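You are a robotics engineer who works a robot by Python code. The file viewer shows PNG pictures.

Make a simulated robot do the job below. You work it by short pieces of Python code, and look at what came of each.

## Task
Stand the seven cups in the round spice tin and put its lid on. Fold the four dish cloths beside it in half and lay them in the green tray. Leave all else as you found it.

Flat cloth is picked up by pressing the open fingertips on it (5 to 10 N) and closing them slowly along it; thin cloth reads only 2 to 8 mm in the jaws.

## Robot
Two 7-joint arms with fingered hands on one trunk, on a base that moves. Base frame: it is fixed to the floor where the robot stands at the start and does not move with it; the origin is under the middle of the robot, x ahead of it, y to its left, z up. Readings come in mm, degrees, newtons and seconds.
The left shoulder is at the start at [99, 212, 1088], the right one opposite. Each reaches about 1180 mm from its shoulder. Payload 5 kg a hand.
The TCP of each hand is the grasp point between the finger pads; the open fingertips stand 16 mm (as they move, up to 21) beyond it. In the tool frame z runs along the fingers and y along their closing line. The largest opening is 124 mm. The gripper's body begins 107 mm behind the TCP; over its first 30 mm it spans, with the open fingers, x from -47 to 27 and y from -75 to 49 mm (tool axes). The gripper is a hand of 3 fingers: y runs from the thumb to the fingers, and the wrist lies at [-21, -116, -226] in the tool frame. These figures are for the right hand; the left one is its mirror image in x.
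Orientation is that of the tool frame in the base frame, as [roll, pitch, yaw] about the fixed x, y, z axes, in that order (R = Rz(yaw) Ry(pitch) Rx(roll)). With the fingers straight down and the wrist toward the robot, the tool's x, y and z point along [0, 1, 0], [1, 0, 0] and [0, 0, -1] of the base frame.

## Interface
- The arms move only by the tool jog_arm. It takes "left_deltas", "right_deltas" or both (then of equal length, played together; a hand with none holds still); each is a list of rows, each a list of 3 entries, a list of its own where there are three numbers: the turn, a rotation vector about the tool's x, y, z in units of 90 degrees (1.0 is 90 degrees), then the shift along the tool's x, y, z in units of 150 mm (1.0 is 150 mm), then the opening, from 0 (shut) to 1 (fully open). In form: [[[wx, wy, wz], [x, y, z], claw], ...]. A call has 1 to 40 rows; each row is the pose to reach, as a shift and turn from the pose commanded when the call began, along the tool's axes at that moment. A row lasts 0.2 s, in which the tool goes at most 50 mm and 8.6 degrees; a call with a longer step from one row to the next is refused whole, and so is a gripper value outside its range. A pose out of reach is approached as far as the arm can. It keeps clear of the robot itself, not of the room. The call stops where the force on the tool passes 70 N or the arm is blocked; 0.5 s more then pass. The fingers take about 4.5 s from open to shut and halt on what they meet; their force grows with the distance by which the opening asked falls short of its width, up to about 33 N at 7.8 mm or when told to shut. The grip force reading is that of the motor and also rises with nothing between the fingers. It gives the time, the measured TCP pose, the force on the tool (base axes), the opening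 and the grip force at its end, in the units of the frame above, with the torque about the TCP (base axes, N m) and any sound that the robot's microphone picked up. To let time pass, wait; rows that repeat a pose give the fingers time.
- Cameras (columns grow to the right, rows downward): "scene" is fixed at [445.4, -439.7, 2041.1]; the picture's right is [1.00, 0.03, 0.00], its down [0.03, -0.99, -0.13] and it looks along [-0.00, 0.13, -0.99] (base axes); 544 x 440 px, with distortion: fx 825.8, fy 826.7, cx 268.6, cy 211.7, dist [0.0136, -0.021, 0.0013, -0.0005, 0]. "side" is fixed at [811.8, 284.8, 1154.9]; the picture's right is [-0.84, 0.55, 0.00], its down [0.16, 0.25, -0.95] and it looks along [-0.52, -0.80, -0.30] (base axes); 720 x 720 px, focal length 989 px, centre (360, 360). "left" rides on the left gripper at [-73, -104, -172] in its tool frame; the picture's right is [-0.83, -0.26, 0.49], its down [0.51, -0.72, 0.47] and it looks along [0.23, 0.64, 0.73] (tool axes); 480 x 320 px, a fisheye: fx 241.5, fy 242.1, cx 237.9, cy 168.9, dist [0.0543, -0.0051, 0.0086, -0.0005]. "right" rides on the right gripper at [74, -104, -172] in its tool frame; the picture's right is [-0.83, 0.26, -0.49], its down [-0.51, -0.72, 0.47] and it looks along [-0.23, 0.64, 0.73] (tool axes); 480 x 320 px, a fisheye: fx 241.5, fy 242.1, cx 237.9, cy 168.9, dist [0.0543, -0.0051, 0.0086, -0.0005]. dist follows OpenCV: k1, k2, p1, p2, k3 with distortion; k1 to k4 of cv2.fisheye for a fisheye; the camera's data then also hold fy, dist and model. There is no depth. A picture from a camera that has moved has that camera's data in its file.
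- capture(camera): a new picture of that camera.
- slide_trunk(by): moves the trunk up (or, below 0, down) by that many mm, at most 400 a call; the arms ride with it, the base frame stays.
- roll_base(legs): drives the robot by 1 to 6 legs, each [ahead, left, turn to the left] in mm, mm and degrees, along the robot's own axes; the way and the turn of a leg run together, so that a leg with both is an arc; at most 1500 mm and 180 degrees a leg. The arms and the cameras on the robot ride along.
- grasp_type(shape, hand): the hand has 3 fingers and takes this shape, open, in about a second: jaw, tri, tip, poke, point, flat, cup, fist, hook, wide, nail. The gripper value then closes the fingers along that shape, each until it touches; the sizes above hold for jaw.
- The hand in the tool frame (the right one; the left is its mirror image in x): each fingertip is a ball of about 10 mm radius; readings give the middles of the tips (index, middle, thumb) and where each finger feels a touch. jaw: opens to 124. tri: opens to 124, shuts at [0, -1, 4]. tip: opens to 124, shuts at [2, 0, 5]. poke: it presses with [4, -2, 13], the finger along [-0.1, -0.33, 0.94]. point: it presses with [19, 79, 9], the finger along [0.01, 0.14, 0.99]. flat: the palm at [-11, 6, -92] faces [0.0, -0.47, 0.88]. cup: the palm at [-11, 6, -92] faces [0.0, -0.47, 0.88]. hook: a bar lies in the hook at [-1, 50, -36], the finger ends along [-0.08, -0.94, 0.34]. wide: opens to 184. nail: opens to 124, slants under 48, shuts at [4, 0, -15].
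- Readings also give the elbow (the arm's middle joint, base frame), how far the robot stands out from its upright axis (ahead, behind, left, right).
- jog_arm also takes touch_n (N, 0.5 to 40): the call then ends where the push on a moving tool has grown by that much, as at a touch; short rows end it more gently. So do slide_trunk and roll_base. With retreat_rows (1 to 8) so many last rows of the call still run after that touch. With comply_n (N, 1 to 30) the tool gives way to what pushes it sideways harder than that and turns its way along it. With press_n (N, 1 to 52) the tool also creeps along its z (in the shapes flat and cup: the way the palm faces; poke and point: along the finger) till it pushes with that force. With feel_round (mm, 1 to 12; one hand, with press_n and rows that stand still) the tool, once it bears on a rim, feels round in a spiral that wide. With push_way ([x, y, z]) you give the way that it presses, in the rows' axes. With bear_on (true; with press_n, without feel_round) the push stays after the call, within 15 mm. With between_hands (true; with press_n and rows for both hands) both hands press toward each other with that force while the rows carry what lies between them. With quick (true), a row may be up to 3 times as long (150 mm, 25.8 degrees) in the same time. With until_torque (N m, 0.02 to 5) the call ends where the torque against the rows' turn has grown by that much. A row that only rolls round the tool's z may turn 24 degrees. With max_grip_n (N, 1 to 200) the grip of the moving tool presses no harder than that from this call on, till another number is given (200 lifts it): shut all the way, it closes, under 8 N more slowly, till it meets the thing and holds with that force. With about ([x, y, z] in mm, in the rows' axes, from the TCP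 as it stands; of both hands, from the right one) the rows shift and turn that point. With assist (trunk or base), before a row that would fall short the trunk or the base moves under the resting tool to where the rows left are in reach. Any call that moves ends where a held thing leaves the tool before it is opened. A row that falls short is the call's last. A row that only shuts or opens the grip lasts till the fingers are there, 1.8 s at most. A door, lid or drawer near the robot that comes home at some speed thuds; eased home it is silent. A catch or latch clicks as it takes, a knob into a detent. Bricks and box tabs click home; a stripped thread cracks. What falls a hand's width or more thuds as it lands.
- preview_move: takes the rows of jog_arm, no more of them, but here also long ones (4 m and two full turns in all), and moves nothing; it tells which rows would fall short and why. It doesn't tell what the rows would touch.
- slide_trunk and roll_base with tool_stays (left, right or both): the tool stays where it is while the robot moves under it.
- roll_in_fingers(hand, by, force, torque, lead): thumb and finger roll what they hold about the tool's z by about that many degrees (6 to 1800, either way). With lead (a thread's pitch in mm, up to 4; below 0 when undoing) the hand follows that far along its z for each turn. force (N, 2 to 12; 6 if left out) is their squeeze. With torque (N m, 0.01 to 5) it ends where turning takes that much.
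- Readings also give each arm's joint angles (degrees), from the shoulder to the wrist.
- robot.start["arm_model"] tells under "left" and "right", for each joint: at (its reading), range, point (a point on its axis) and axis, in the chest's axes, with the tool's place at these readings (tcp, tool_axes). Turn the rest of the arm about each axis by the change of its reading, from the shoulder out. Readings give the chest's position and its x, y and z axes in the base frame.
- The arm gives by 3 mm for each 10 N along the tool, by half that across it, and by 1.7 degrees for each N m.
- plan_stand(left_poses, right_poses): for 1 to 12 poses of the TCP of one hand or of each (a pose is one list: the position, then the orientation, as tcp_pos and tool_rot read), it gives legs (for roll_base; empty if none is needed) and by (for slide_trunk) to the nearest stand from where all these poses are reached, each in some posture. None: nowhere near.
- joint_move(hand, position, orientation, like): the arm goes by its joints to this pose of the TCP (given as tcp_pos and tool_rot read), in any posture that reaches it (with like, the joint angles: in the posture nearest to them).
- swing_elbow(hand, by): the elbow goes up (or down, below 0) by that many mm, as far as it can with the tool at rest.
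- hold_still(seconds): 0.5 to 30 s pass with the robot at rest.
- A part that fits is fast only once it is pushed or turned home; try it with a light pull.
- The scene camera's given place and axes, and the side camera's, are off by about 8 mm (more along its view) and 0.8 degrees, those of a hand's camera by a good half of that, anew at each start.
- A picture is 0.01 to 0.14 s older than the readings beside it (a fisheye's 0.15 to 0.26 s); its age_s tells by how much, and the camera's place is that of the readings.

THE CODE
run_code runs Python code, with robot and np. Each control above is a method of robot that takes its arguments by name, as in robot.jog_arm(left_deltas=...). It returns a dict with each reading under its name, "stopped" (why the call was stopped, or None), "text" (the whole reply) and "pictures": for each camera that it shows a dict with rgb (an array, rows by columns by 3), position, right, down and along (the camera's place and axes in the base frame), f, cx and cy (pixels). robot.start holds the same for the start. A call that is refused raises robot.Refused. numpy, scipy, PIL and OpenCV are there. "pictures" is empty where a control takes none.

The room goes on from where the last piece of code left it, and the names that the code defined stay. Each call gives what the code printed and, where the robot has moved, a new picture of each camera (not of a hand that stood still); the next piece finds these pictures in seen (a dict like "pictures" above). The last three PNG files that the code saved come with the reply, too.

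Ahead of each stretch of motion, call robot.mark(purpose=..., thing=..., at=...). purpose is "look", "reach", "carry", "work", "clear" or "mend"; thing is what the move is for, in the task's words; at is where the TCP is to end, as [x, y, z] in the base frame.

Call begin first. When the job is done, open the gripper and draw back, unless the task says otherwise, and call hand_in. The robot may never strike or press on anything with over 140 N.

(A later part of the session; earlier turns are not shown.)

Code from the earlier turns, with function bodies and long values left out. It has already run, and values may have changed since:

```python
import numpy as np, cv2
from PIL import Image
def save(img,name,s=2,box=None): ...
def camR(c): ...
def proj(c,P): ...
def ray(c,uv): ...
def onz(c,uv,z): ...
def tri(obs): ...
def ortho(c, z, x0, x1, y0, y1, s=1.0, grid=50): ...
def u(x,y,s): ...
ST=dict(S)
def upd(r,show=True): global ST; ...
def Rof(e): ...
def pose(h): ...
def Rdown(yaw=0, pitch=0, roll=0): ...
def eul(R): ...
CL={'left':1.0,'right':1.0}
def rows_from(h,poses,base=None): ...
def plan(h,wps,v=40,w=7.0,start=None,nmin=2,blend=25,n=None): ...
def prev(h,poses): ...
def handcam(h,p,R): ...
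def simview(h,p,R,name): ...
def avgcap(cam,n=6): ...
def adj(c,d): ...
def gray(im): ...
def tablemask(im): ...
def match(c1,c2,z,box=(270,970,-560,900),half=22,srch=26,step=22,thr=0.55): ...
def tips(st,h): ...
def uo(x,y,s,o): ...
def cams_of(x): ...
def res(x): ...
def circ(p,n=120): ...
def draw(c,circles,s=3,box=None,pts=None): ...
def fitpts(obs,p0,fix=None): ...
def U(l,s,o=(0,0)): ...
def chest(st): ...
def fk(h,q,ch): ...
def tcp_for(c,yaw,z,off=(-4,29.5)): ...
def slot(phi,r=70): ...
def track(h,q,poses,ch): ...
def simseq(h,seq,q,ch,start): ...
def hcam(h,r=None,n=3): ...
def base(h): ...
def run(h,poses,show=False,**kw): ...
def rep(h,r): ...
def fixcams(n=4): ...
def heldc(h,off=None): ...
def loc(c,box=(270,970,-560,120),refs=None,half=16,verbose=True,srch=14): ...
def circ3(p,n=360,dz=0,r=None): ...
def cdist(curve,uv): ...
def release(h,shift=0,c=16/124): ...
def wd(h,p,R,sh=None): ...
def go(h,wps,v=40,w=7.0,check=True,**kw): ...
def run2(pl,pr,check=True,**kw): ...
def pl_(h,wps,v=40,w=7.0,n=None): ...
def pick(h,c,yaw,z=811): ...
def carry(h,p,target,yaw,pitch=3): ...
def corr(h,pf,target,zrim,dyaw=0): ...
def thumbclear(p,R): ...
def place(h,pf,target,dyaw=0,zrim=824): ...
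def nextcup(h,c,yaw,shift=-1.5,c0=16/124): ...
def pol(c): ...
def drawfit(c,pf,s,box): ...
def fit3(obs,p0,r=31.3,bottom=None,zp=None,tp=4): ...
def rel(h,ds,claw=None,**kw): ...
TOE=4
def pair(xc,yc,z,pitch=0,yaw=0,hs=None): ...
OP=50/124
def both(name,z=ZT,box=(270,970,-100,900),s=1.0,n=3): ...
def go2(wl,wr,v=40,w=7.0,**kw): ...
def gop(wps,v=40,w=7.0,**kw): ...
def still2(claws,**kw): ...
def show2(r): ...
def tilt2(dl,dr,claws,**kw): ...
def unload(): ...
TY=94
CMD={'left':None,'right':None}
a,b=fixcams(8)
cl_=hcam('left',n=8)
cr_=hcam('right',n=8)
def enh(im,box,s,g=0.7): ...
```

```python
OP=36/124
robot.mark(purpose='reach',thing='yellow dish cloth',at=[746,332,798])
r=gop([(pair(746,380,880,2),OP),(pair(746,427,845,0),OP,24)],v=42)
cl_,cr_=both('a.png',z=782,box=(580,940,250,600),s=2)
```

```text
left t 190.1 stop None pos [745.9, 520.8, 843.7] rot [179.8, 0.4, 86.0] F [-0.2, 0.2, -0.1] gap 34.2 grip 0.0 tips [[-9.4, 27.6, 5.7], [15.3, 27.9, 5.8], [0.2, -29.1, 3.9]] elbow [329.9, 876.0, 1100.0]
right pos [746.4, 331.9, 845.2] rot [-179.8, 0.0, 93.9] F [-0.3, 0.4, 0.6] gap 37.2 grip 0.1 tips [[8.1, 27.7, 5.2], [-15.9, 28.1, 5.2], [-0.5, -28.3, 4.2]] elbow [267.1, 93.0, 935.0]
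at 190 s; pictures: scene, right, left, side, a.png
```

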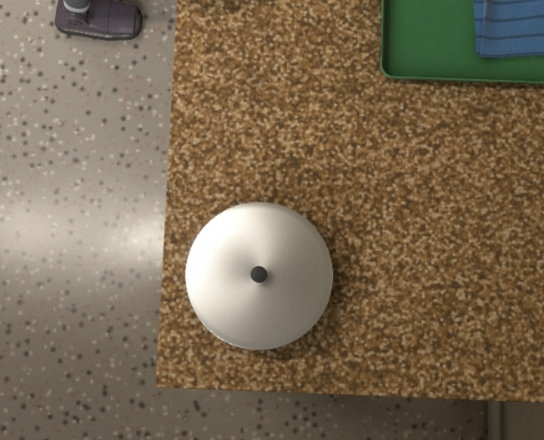

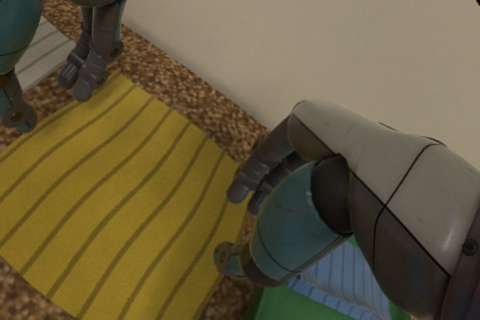

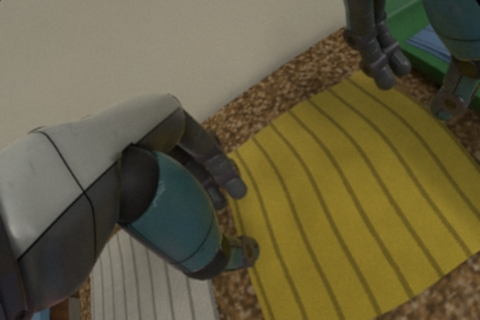

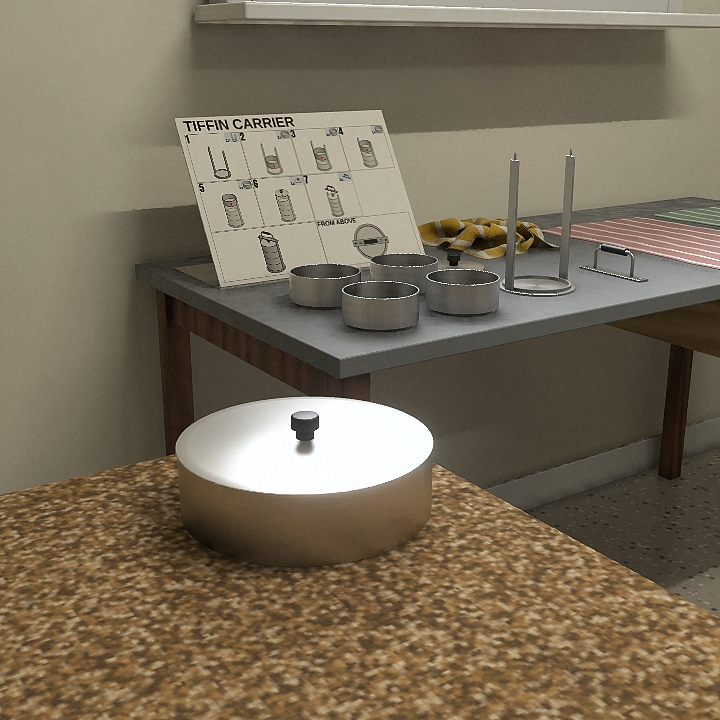

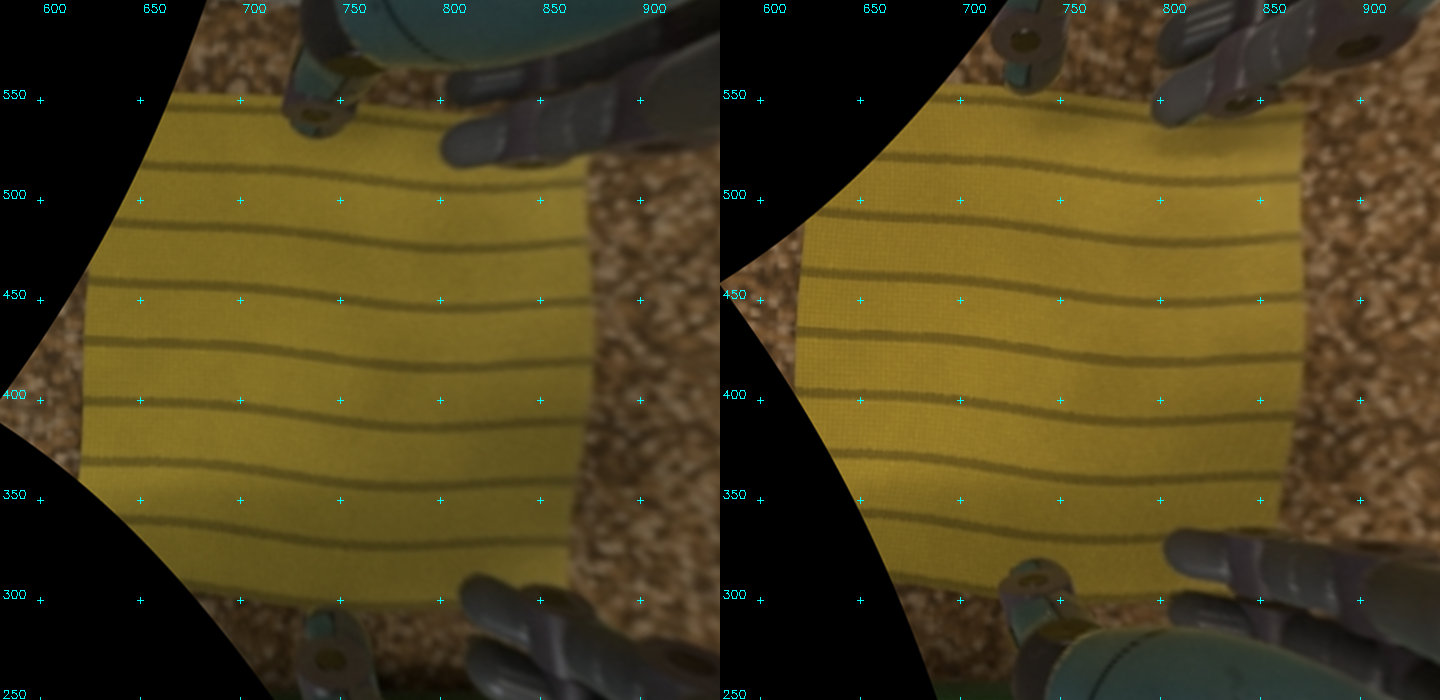

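```python
def down_press(L,Rr,pl=0.4,pr=-0.3):
    global CMD
    d=np.array(L)-np.array(Rr); yaw=np.degrees(np.arctan2(-d[0],d[1]))
    CMD={'left':None,'right':None}
    go2([(np.r_[L,804],Rdown(yaw-TOE,pl),OP)],[(np.r_[Rr,804],Rdown(yaw+TOE,pr),OP)],v=16)
    r=still2([OP]*5,press_n=7); return r,yaw
def cop(h):
    F=np.array(ST[h+'_contact_force']); T=np.array(ST[h+'_torque']); R=pose(h)[1]
    f=R.inv().apply(F); t=R.inv().apply(T)   # tool frame; contact at z=16
    y=(t[0]+0.016*f[1])/f[2]*1000; return y,-f[2]
r,yw=down_press([749.5,519],[737,332.5])
print(cop('left'),cop('right'))
```

```text
left t 191.4 stop None pos [748.6, 520.0, 803.6] rot [179.6, -0.3, 82.4] F [-0.2, 0.0, 0.2] gap 34.2 grip 0.0 tips [[-9.4, 27.6, 5.7], [15.3, 27.9, 5.8], [0.2, -29.1, 3.9]] elbow [329.2, 869.9, 1090.1]
right pos [737.4, 333.1, 803.9] rot [179.9, -0.1, 90.5] F [0.0, 0.1, 0.0] gap 37.2 grip 0.0 tips [[8.1, 27.7, 5.2], [-15.9, 28.1, 5.2], [-0.5, -28.3, 4.2]] elbow [246.9, 100.2, 920.1]
t 192.8 stop None
  left tcp_pos [749.1, 519.9, 799.0] tool_rot [179.7, -0.2, 82.5] contact_force [0.4, 0.7, 8.4] torque [-0.01, 0.18, 0.0] finger_gap 36.0 grasp_force 0.1 fingertips [[-9.4, 27.6, 5.7], [14.6, 27.8, 4.0], [0.2, -29.1, 3.9]] touch [[-14.3, 29.5, 16.8], None, None]
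  right tcp_pos [736.6, 332.3, 797.0] tool_rot [-179.8, -0.2, 90.5] contact_force [0.1, -0.3, 8.2] torque [0.0, 0.27, 0.02] finger_gap 37.6 grasp_force 0.1 fingertips [[8.1, 27.7, 5.2], [-15.9, 28.1, 5.2], [0.1, -30.0, 3.0]] touch None
(np.float64(-21.76614419865834), np.float64(8.39563084867138)) (np.float64(-33.06283448521181), np.float64(8.201290194635998))
at 193 s; pictures: scene, right, left, side
```

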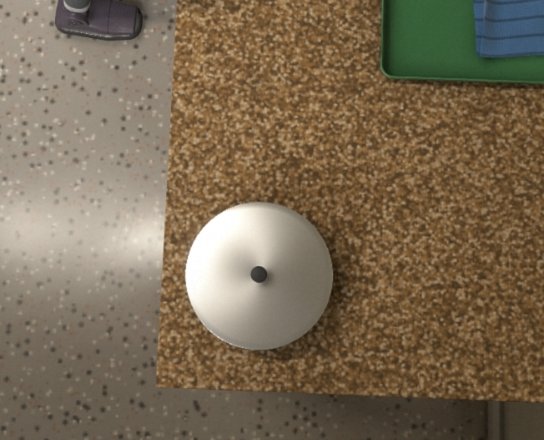

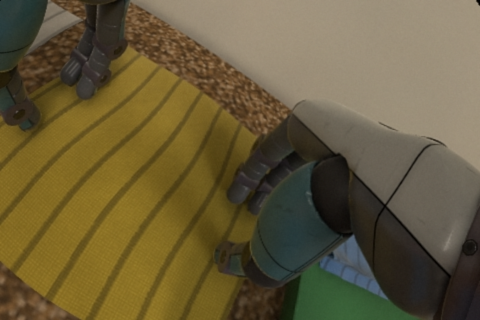

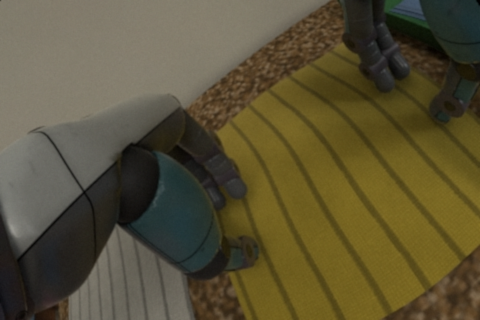

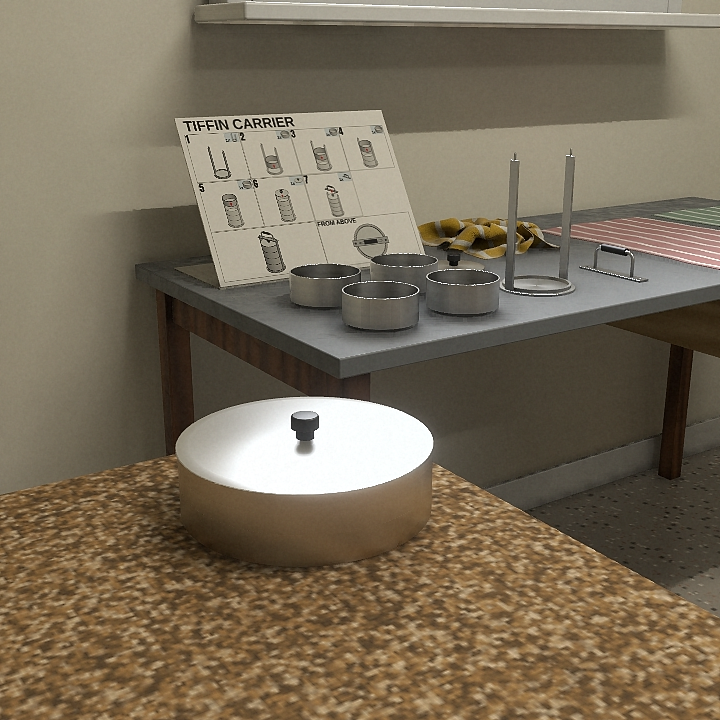

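```python
def balance_close(name,nrows=10):
    robot.mark(purpose='work',thing=name,at=pose('right')[0].tolist())
    def adjf(h):
        y,f=cop(h); d=-(y+1)*f/1000*1.8
        if abs(y)>28: d+=0.15*np.sign(d)
        return float(np.clip(d,-0.9,0.9))
    for it in range(3):
        if max(abs(cop('left')[0]),abs(cop('right')[0]))<21: break
        tilt2((adjf('left'),0),(adjf('right'),0),[OP]*3,press_n=7); print(cop('left'),cop('right'))
    assert max(abs(cop('left')[0]),abs(cop('right')[0]))<26
    cl=[OP]+list(np.linspace(OP,0,nrows)[1:])+[0]
    return tilt2((adjf('left'),0),(adjf('right'),0),cl,press_n=7,max_grip_n=20)
r=balance_close('yellow dish cloth')
cl_,cr_=both('c.png',z=782,box=(580,940,250,600),s=2)
save(cl_['rgb'],'a.png',3); save(cr_['rgb'],'b.png',3)
```

```text
t 193.9 stop None
  left tcp_pos [749.4, 519.9, 798.8] tool_rot [-180.0, -0.1, 82.5] contact_force [0.2, 1.0, 5.9] torque [-0.02, -0.16, 0.0] finger_gap 37.4 grasp_force 10.3 fingertips [[-9.2, 27.0, 4.9], [15.0, 27.6, 5.6], [-0.3, -29.5, 2.6]] touch [[-14.8, 29.0, 16.3], None, None]
  right tcp_pos [737.1, 332.5, 797.2] tool_rot [-179.5, -0.3, 90.2] contact_force [1.7, -0.1, 5.0] torque [0.0, -0.12, -0.06] finger_gap 34.9 grasp_force 4.5 fingertips [[7.8, 26.7, 5.7], [-16.0, 27.3, 4.2], [1.3, -27.1, 3.1]] touch None
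(np.float64(27.15351171701643), np.float64(5.898215054735463)) (np.float64(18.706753738037573), np.float64(5.015127695850111))
t 194.7 stop stopped in row 2 (right hand): the held thing left the tool; the commanded pose is now the measured one
  left tcp_pos [750.7, 519.8, 798.7] tool_rot [179.7, 0.0, 82.6] contact_force [0.0, 0.2, 0.0] torque [-0.04, -0.03, -0.01] finger_gap 30.0 grasp_force 3.7 fingertips [[-7.5, 23.9, 5.1], [15.0, 23.9, 4.5], [0.3, -21.1, 2.3]] touch None
  right tcp_pos [738.1, 332.6, 797.2] tool_rot [-179.6, -0.3, 90.1] contact_force [-0.9, -0.2, 1.5] torque [-0.02, -0.02, 0.0] finger_gap 35.2 grasp_force 0.0 fingertips [[7.4, 26.8, 5.2], [-15.7, 27.9, 5.5], [-0.6, -31.2, 4.0]] touch None
    stopped in row 2 (right hand) : the held thing left the tool; the commanded pose is now the measured one
(np.float64(261830.6485458509), np.float64(0.0001348738170652516)) (np.float64(23.106811853544954), np.float64(1.494696264537431))
t 195.8 stop None
  left tcp_pos [751.4, 519.7, 798.5] tool_rot [179.6, 0.0, 82.6] contact_force [0.1, 1.6, 8.4] torque [0.0, -0.04, 0.02] finger_gap 27.4 grasp_force 1.0 fingertips [[-7.7, 22.8, 5.5], [14.2, 23.5, 3.8], [0.1, -22.7, 2.7]] touch [None, None, [-5.3, -25.4, 15.5]]
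  right tcp_pos [738.3, 332.3, 796.7] tool_rot [-179.8, -0.3, 90.1] contact_force [-0.6, -1.6, 6.5] torque [0.03, -0.16, -0.04] finger_gap 38.5 grasp_force 0.0 fingertips [[8.4, 28.0, 5.2], [-16.2, 27.8, 4.1], [-0.3, -29.6, 3.5]] touch [[13.9, 29.2, 15.7], None, None]
(np.float64(4.8138582719327), np.float64(8.400541635409763)) (np.float64(26.170276096515934), np.float64(6.506139159814316))
Traceback (most recent call last):
  File "code74", line 14, in <module>
    r=balance_close('yellow dish cloth')
  File "code74", line 11, in balance_close
    assert max(abs(cop('left')[0]),abs(cop('right')[0]))<26
           ^^^^^^^^^^^^^^^^^^^^^^^^^^^^^^^^^^^^^^^^^^^^^^^^
AssertionError
at 196 s; pictures: scene, left, side
```

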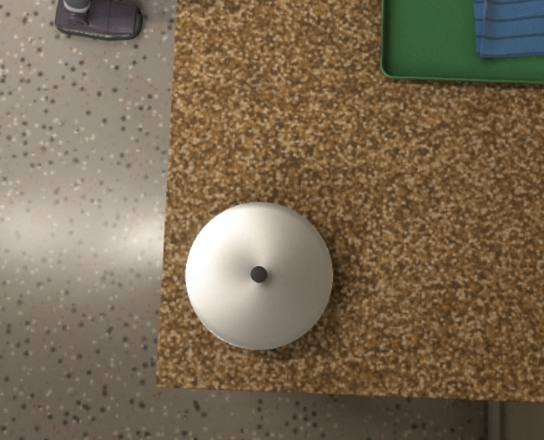

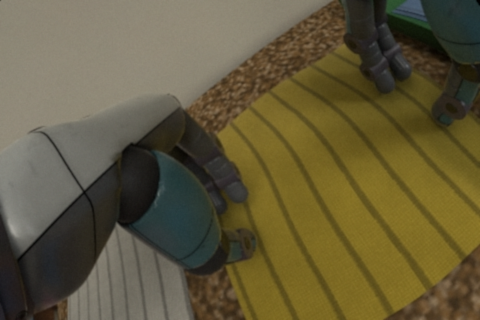

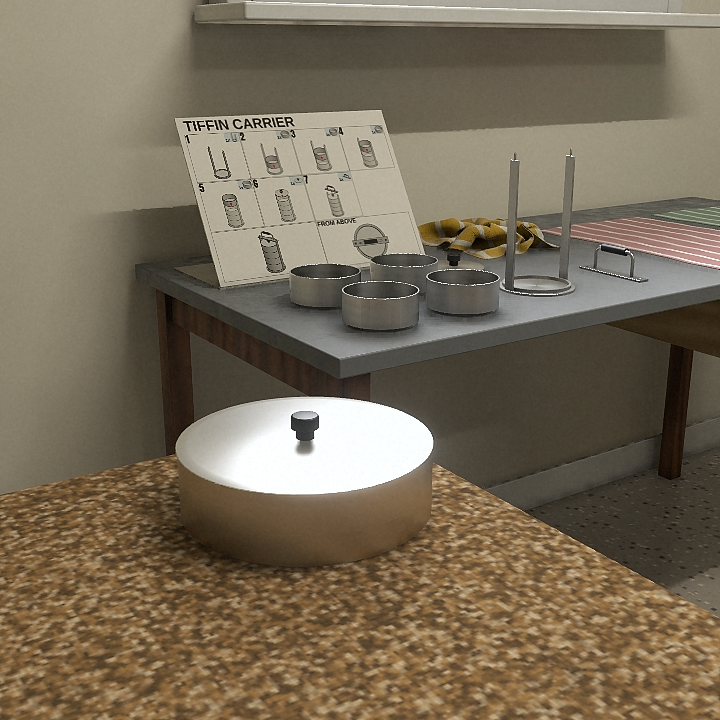

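```python
cl_,cr_=both('c.png',z=782,box=(580,940,250,600),s=2)
save(cl_['rgb'],'a.png',3); save(cr_['rgb'],'b.png',3)
```

```text
at 196 s; pictures: c.png, a.png, b.png
```

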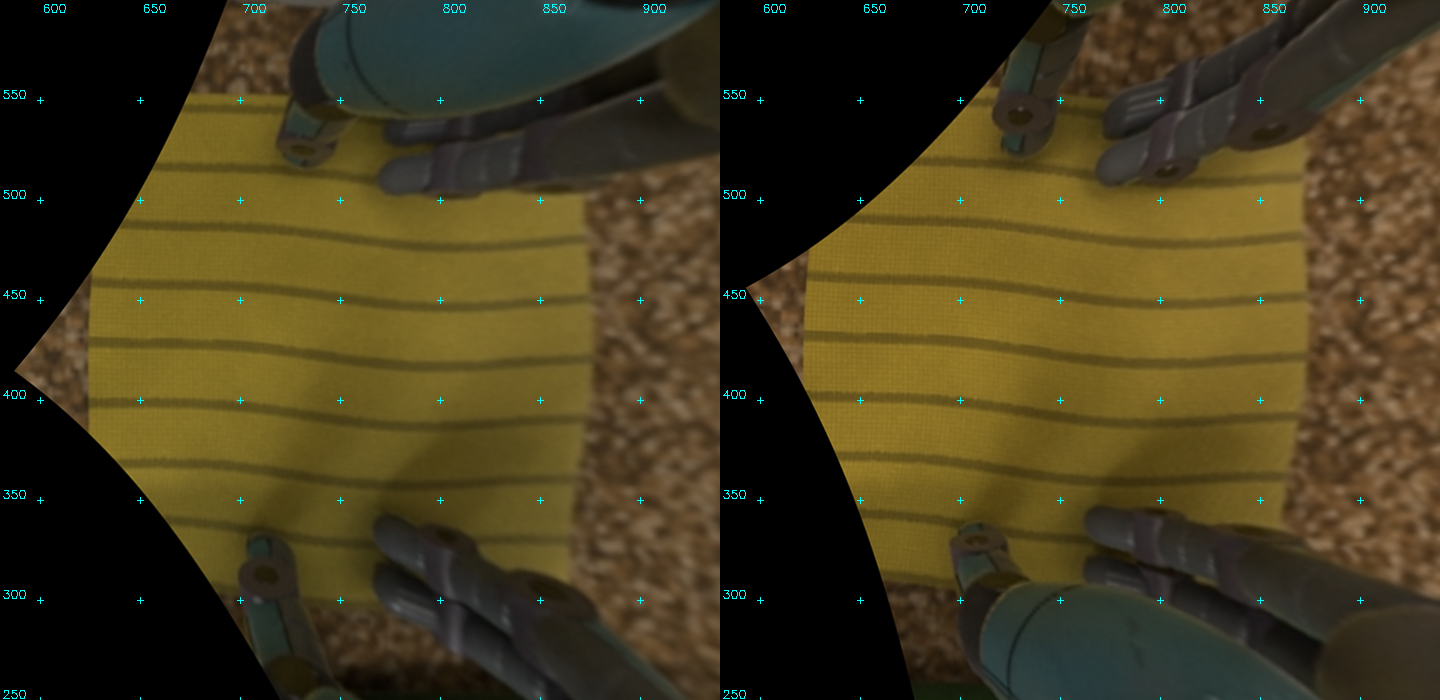

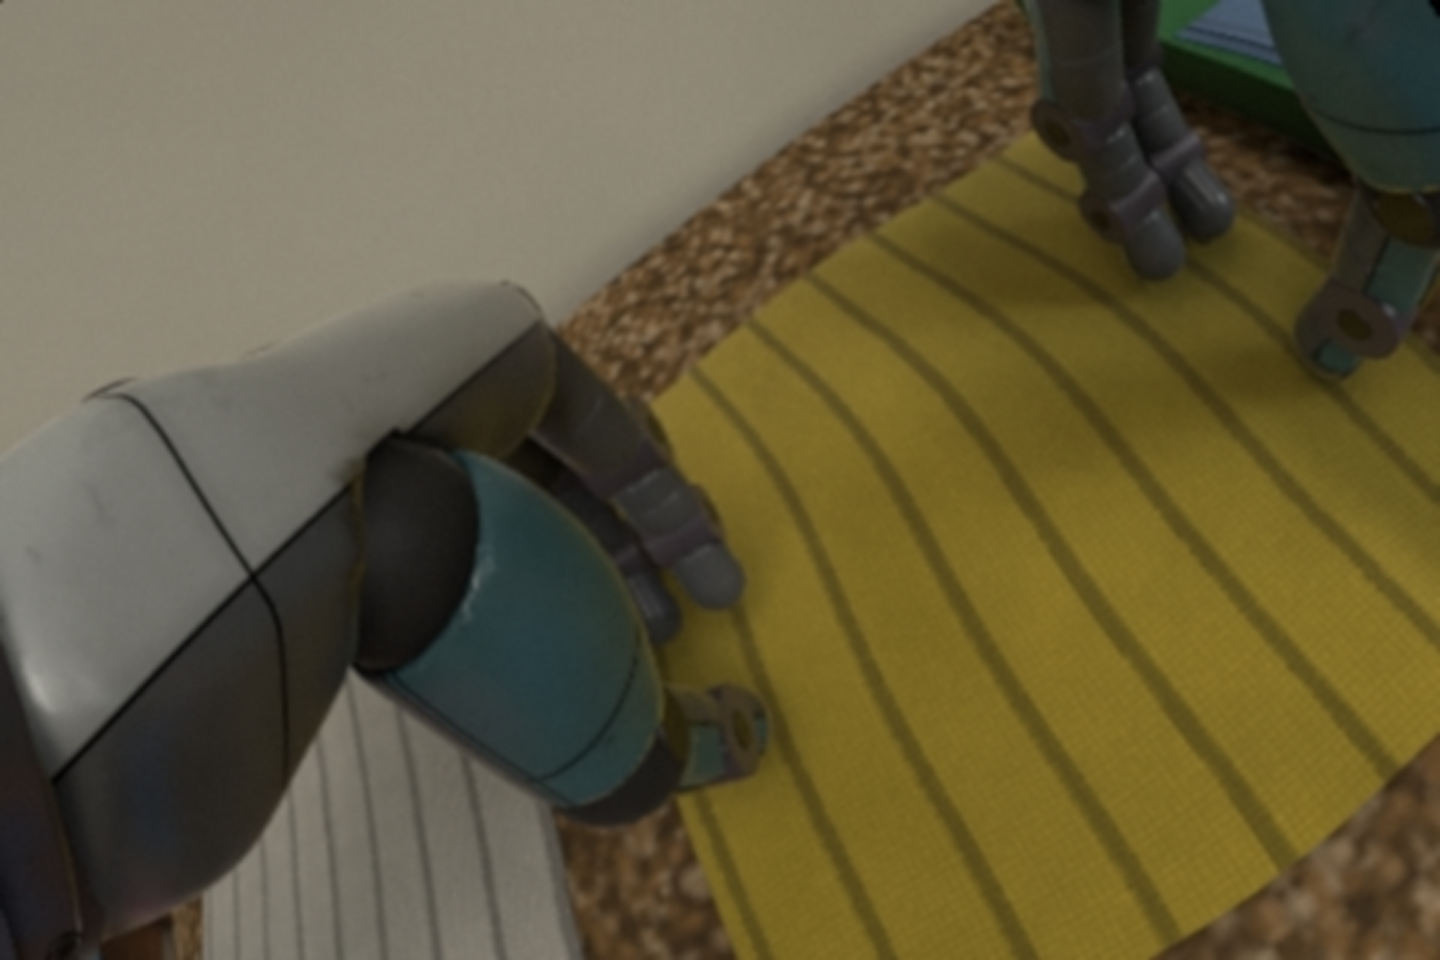

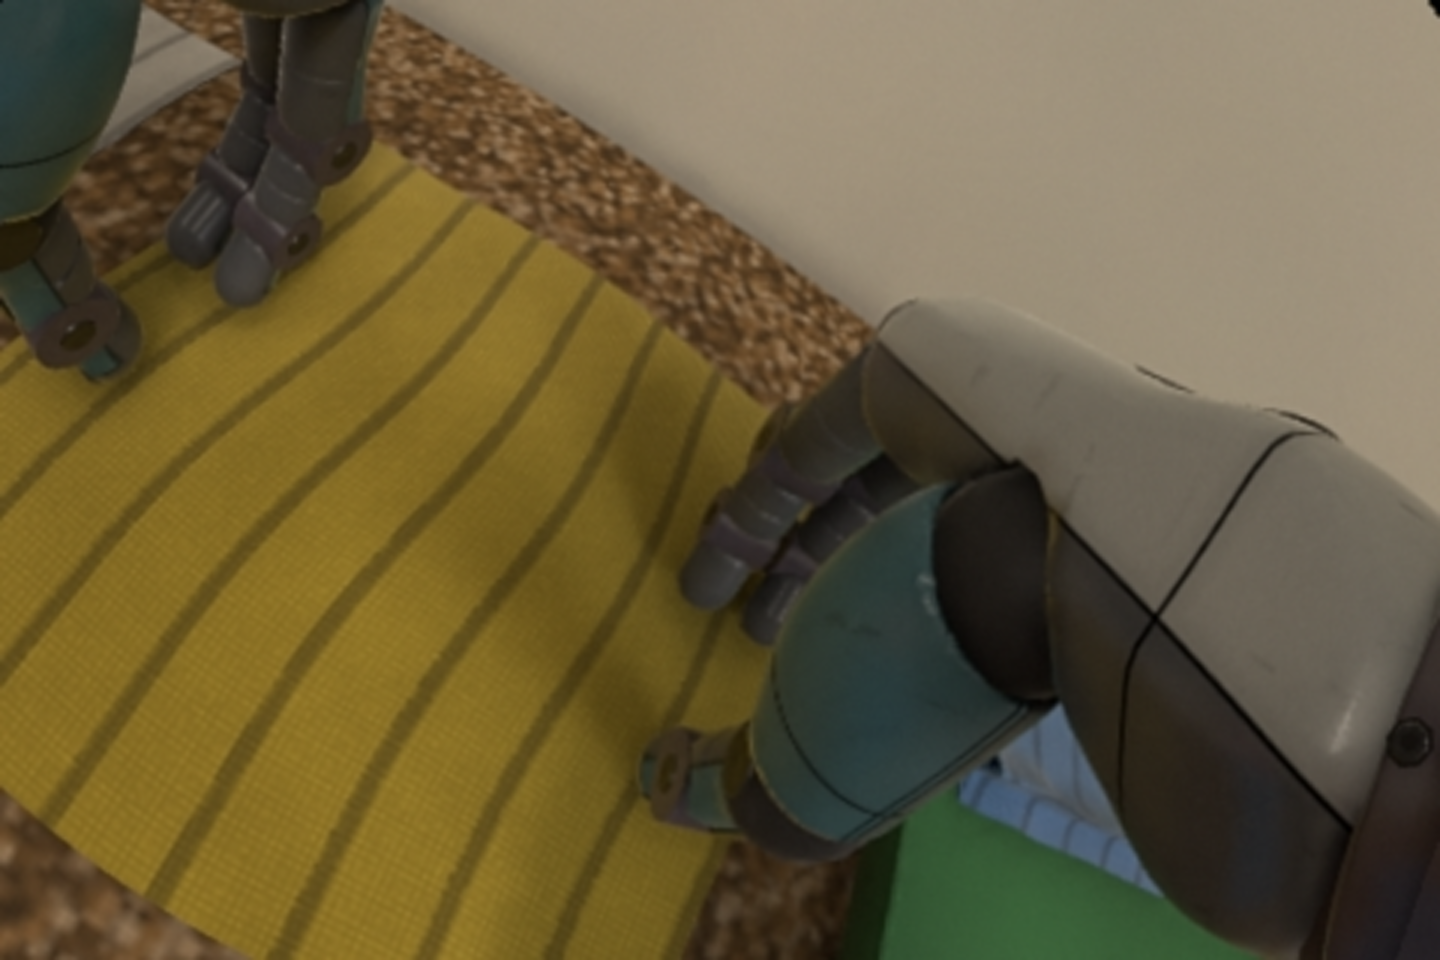

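```python
def close2(dl=0,dr=0,n=10):
    gl=ST['left_finger_gap']/124; gr=ST['right_finger_gap']/124
    f=list(np.linspace(1,0,n+1)[1:])+[0]
    mk=lambda d,g:[[[d/90,0,0],[0,0,0],float(g*k)] for k in f]
    r=robot.jog_arm(left_deltas=mk(dl,gl),right_deltas=mk(dr,gr),press_n=7,max_grip_n=20); upd(r,False)
    for h in('left','right'): CL[h]=0; CMD[h]=None
    show2(r); return r
r=close2(0,-0.25,9)
cl_,cr_=both('c.png',z=782,box=(580,940,250,600),s=2)
save(cl_['rgb'],'a.png',3); save(cr_['rgb'],'b.png',3)
```

```text
t 236.4 stop None
  left tcp_pos [751.4, 519.5, 798.0] tool_rot [179.4, 0.0, 82.5] contact_force [1.5, -0.5, 7.0] torque [0.0, -0.11, 0.01] finger_gap 0.0 grasp_force 20.0 fingertips [[-9.3, 6.7, 4.8], [15.3, 8.1, 3.7], [-0.4, -6.0, 1.4]] touch None
  right tcp_pos [738.5, 333.2, 796.7] tool_rot [-179.8, -0.4, 90.1] contact_force [-0.1, 0.0, 6.6] torque [0.0, 0.12, 0.0] finger_gap 37.2 grasp_force 0.0 fingertips [[7.8, 27.7, 5.3], [-16.9, 27.6, 4.8], [-0.3, -29.6, 3.5]] touch [[13.4, 28.7, 15.9], None, [4.8, -34.4, 16.0]]
at 236 s; pictures: scene, left, side, c.png, a.png, b.png
```

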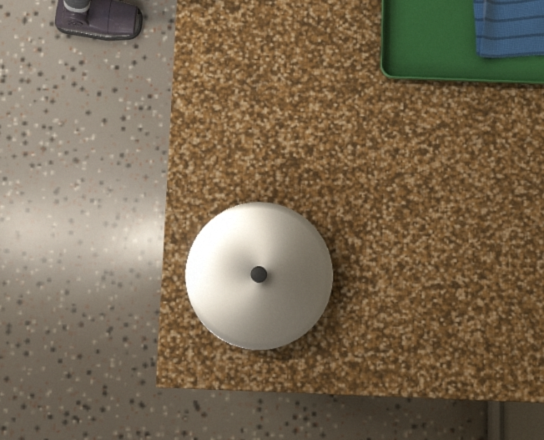

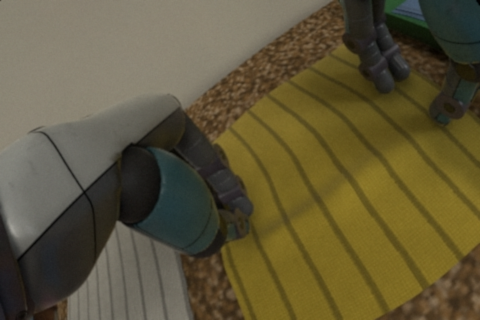

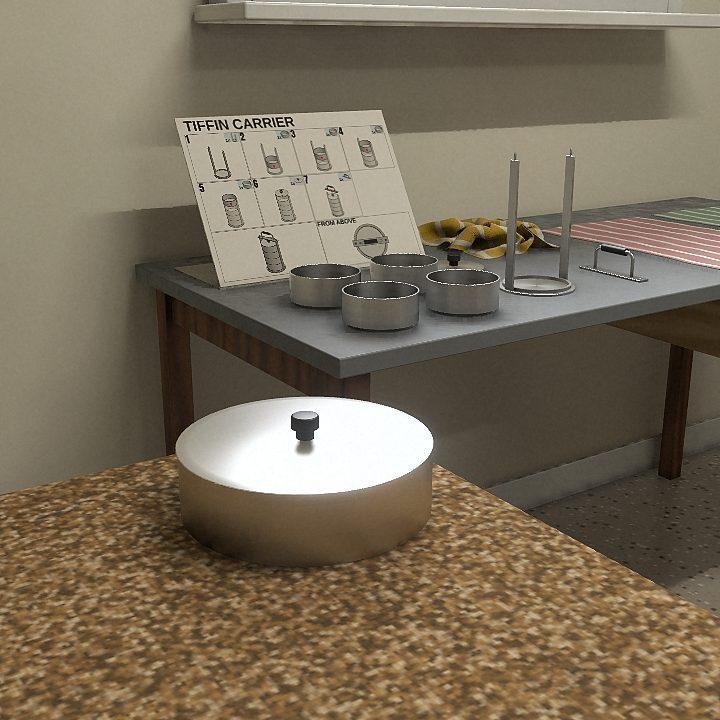

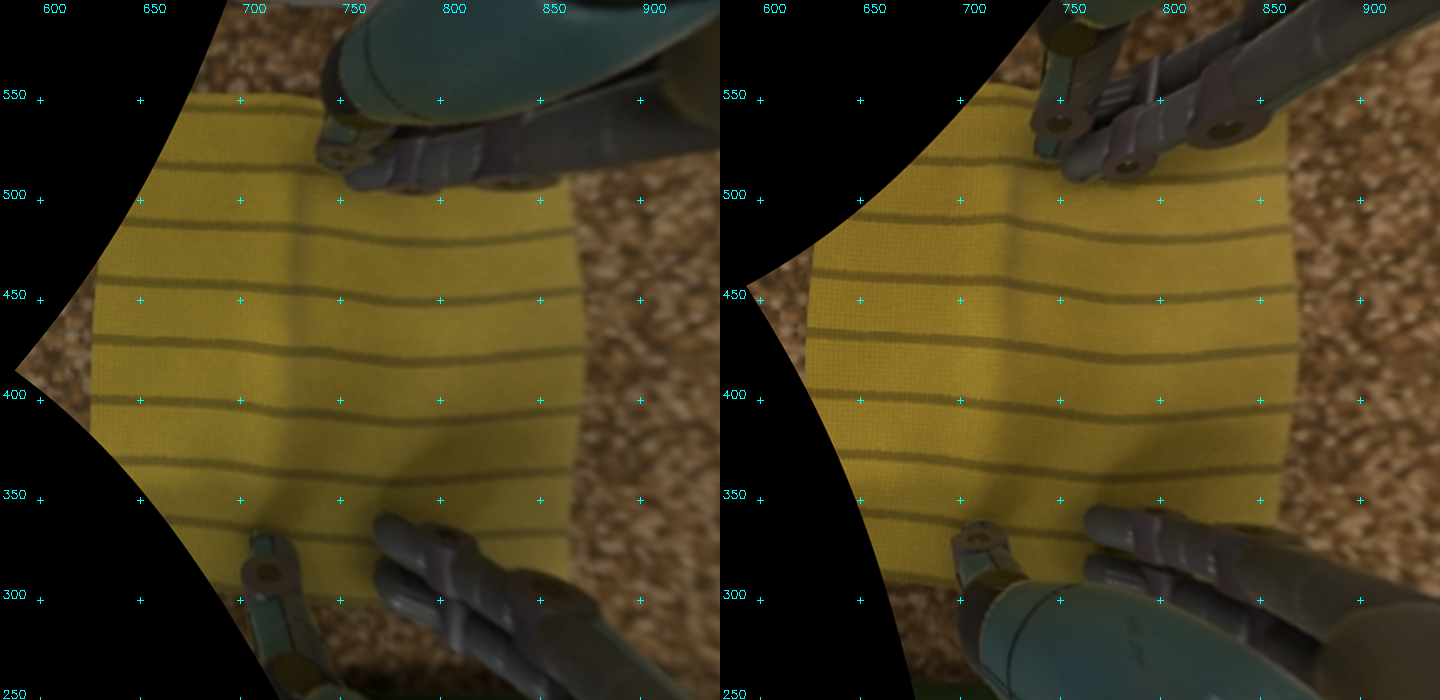

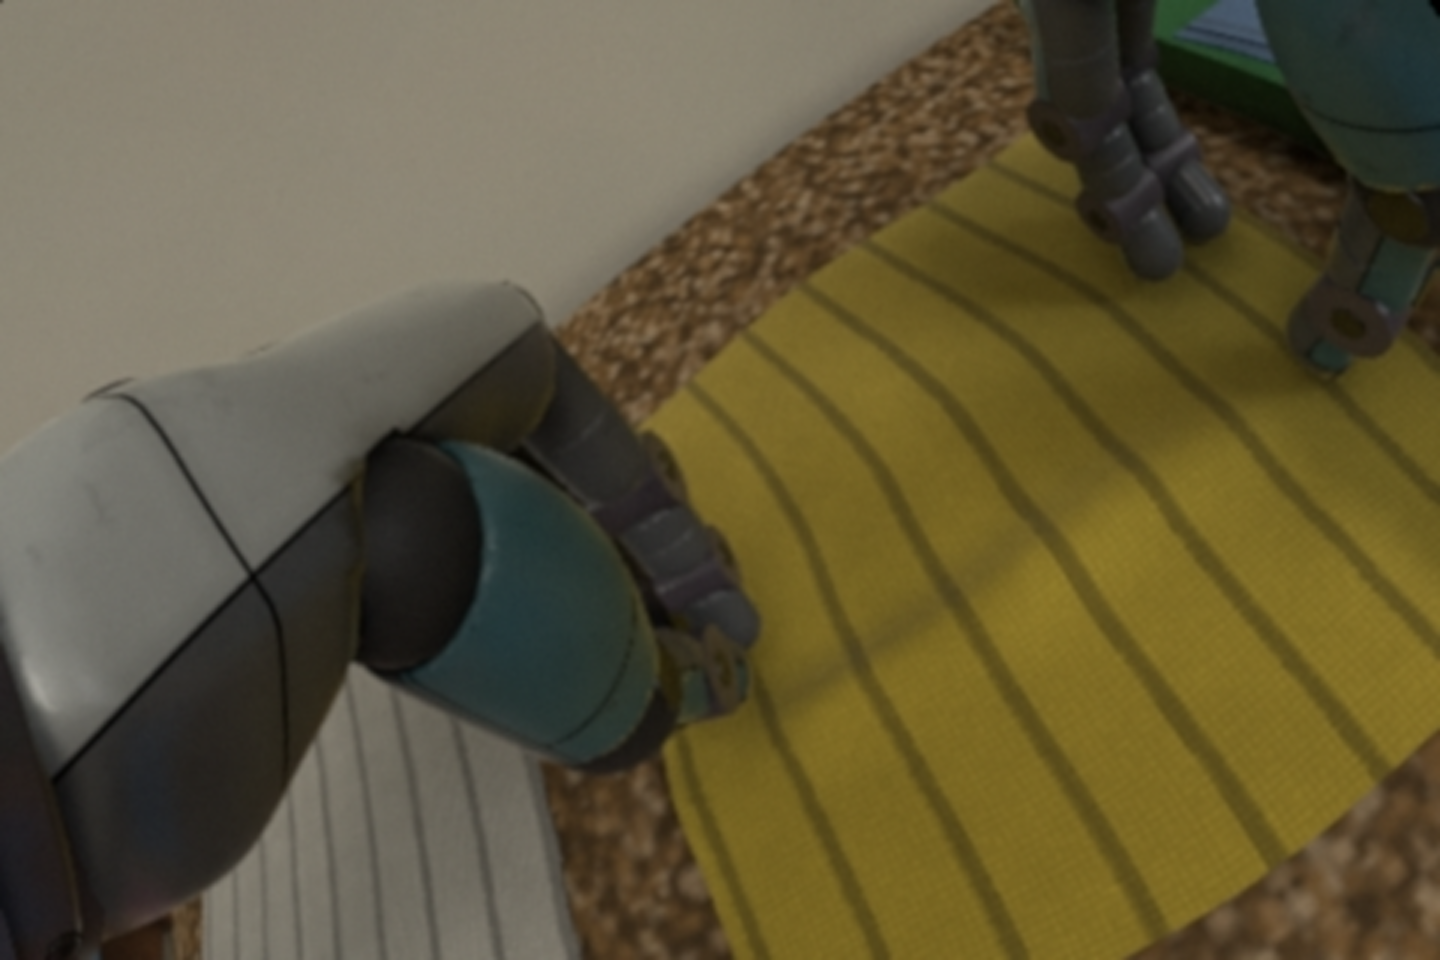

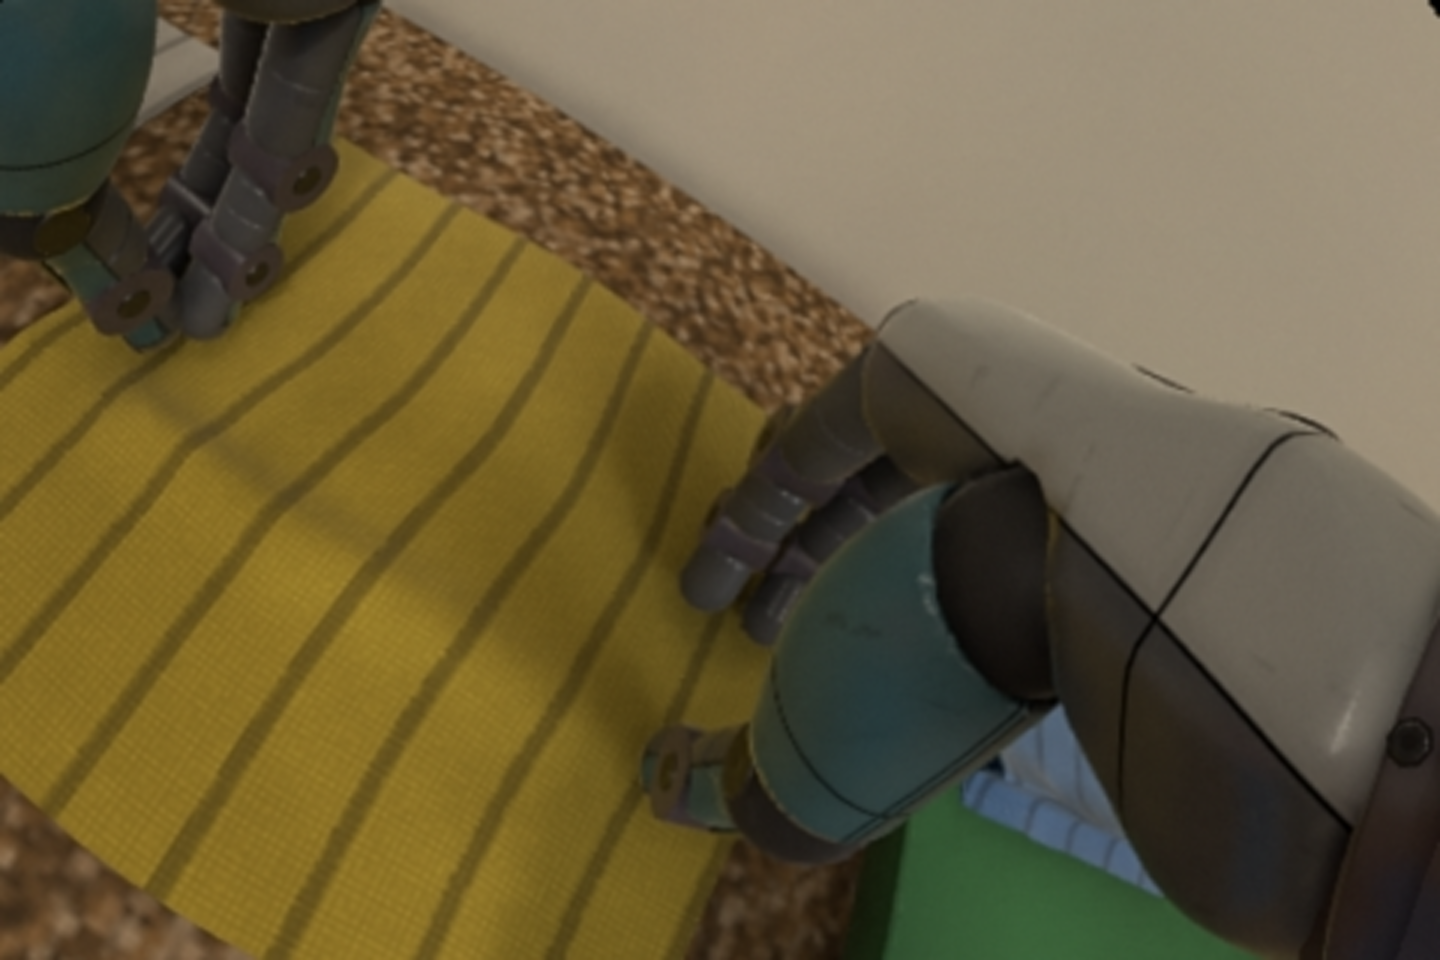

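```python
robot.mark(purpose='mend',thing='yellow dish cloth',at=[737,333,798])
OP=51/124
def rel2(dl,dr,claws,**kw):
    mk=lambda h,ds:[[[0,0,0],(pose(h)[1].inv().apply(d)/150).tolist(),float(c)] for d,c in zip(ds,claws)]
    r=robot.jog_arm(left_deltas=mk('left',dl),right_deltas=mk('right',dr),**kw); upd(r,False)
    for h in('left','right'): CL[h]=claws[-1]; CMD[h]=None
    show2(r); return r
dl=[[0,0,4],[0,0,10],[-1,0,14],[-2,0,15],[-3,0,15],[-4,0,15],[-4,0,14],[-4,0,13]]
dr=[[0,0,4],[0,0,10],[0,0,14],[-0.5,0,15],[-1,0,15],[-1,0,15],[-1,0,14],[-1,0,13]]
mkc=lambda g:[g,g,OP,OP,OP,OP,OP,OP]
mk=lambda h,ds,cs:[[[0,0,0],(pose(h)[1].inv().apply(d)/150).tolist(),float(c)] for d,c in zip(ds,cs)]
r=robot.jog_arm(left_deltas=mk('left',dl,[14/124]*2+[OP]*6),right_deltas=mk('right',dr,[42/124]*2+[OP]*6)); upd(r,False); show2(r)
CL={'left':OP,'right':OP}; CMD={'left':None,'right':None}
cl_,cr_=both('c.png',z=782,box=(580,940,250,600),s=2)
```

```text
t 238.3 stop None
  left tcp_pos [746.8, 519.9, 806.8] tool_rot [179.7, 0.0, 82.5] contact_force [0.0, 0.2, -0.2] torque [-0.04, -0.02, 0.01] finger_gap 49.0 grasp_force 0.0 fingertips [[-8.4, 34.8, 4.9], [16.3, 34.7, 5.1], [1.1, -35.5, 3.6]] touch None
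  right tcp_pos [738.0, 332.6, 805.9] tool_rot [-179.8, -0.3, 90.1] contact_force [-0.1, 0.2, 0.1] torque [-0.03, 0.0, -0.01] finger_gap 50.9 grasp_force 0.1 fingertips [[8.4, 35.1, 4.9], [-16.8, 34.5, 5.5], [-0.1, -36.0, 3.1]] touch None
at 238 s; pictures: scene, right, left, side, c.png
```

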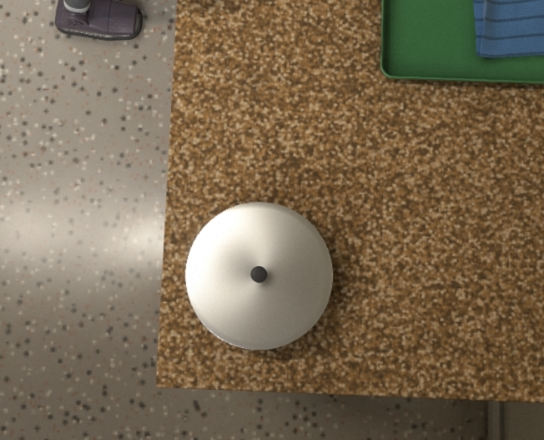

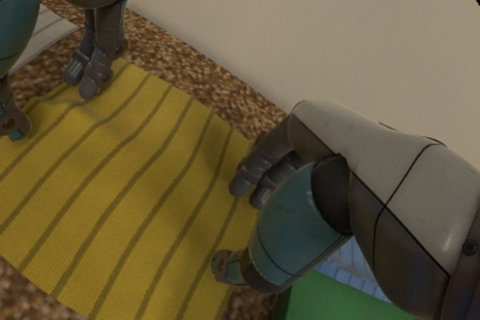

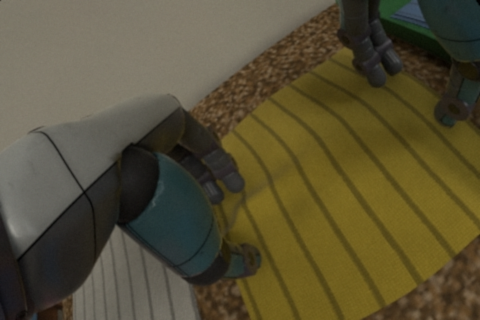

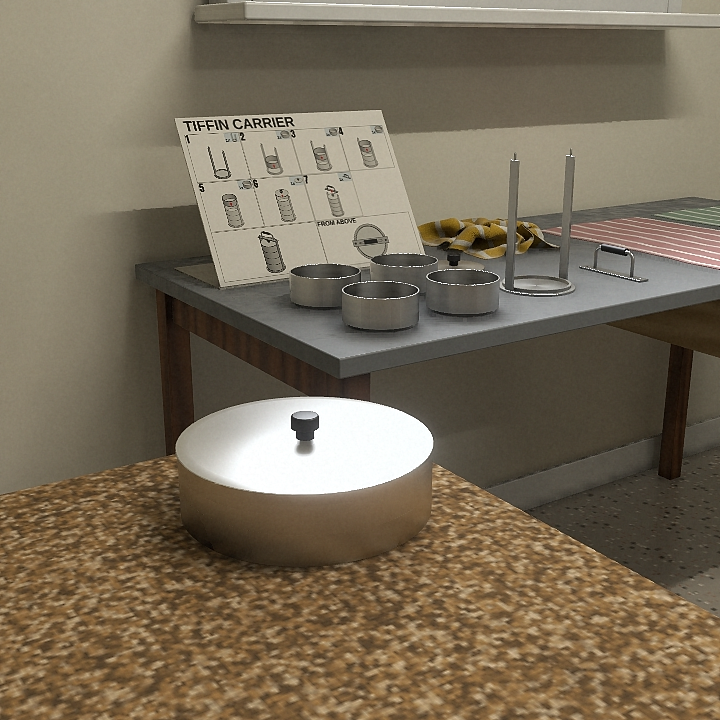

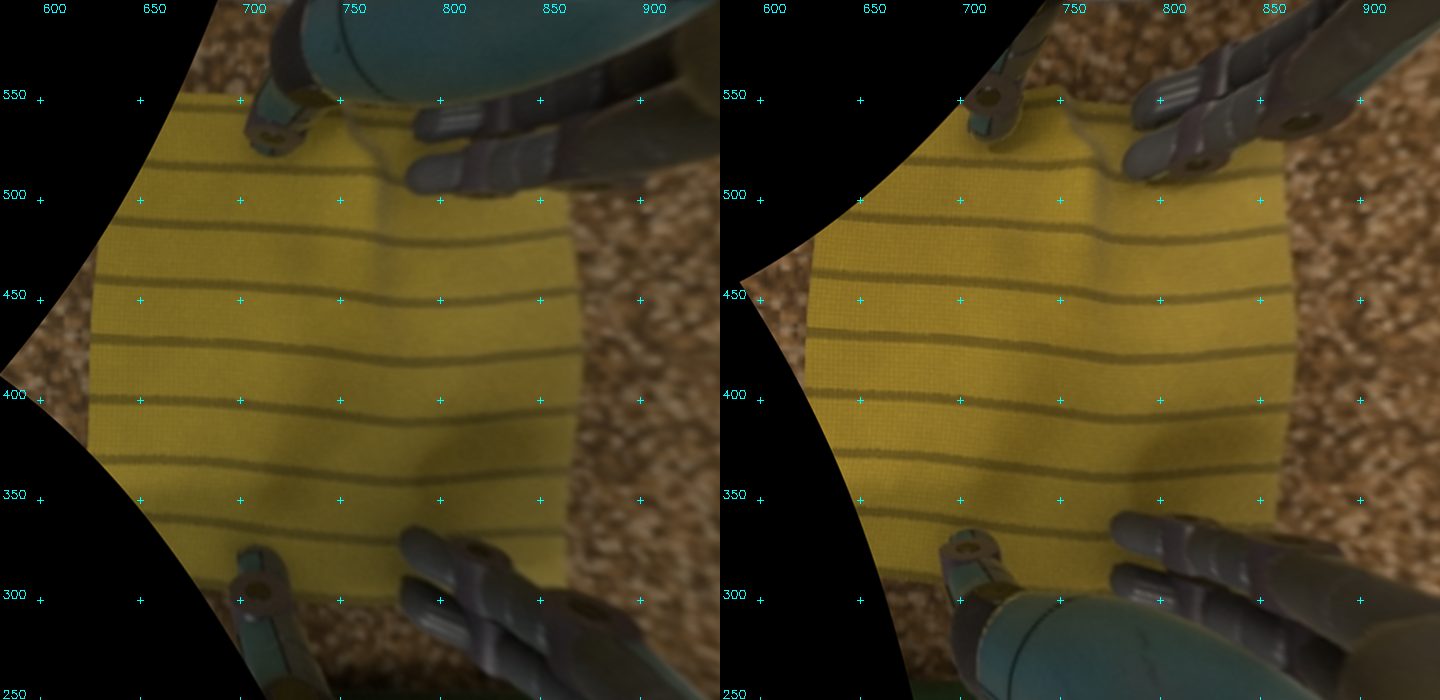

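```python
r=tilt2((-0.05,0),(0.15,0),[OP]*6,press_n=7)
print(cop('left'),cop('right'))
```

```text
t 240.0 stop None
  left tcp_pos [747.5, 519.8, 798.7] tool_rot [179.7, -0.1, 82.6] contact_force [0.9, 2.0, 8.4] torque [0.05, -0.07, 0.02] finger_gap 51.3 grasp_force 0.0 fingertips [[-8.4, 34.8, 4.9], [14.8, 34.7, 5.2], [-0.2, -36.2, 4.4]] touch None
  right tcp_pos [737.6, 332.8, 796.8] tool_rot [-179.7, -0.4, 90.1] contact_force [0.6, -0.8, 10.0] torque [-0.02, 0.18, -0.01] finger_gap 52.0 grasp_force 0.2 fingertips [[8.4, 35.1, 4.9], [-16.8, 34.5, 5.5], [-0.2, -37.4, 3.2]] touch None
(np.float64(6.205295837881661), np.float64(8.39288383544879)) (np.float64(-18.85423917045763), np.float64(10.008345729430586))
at 240 s; pictures: scene, right, left, side
```

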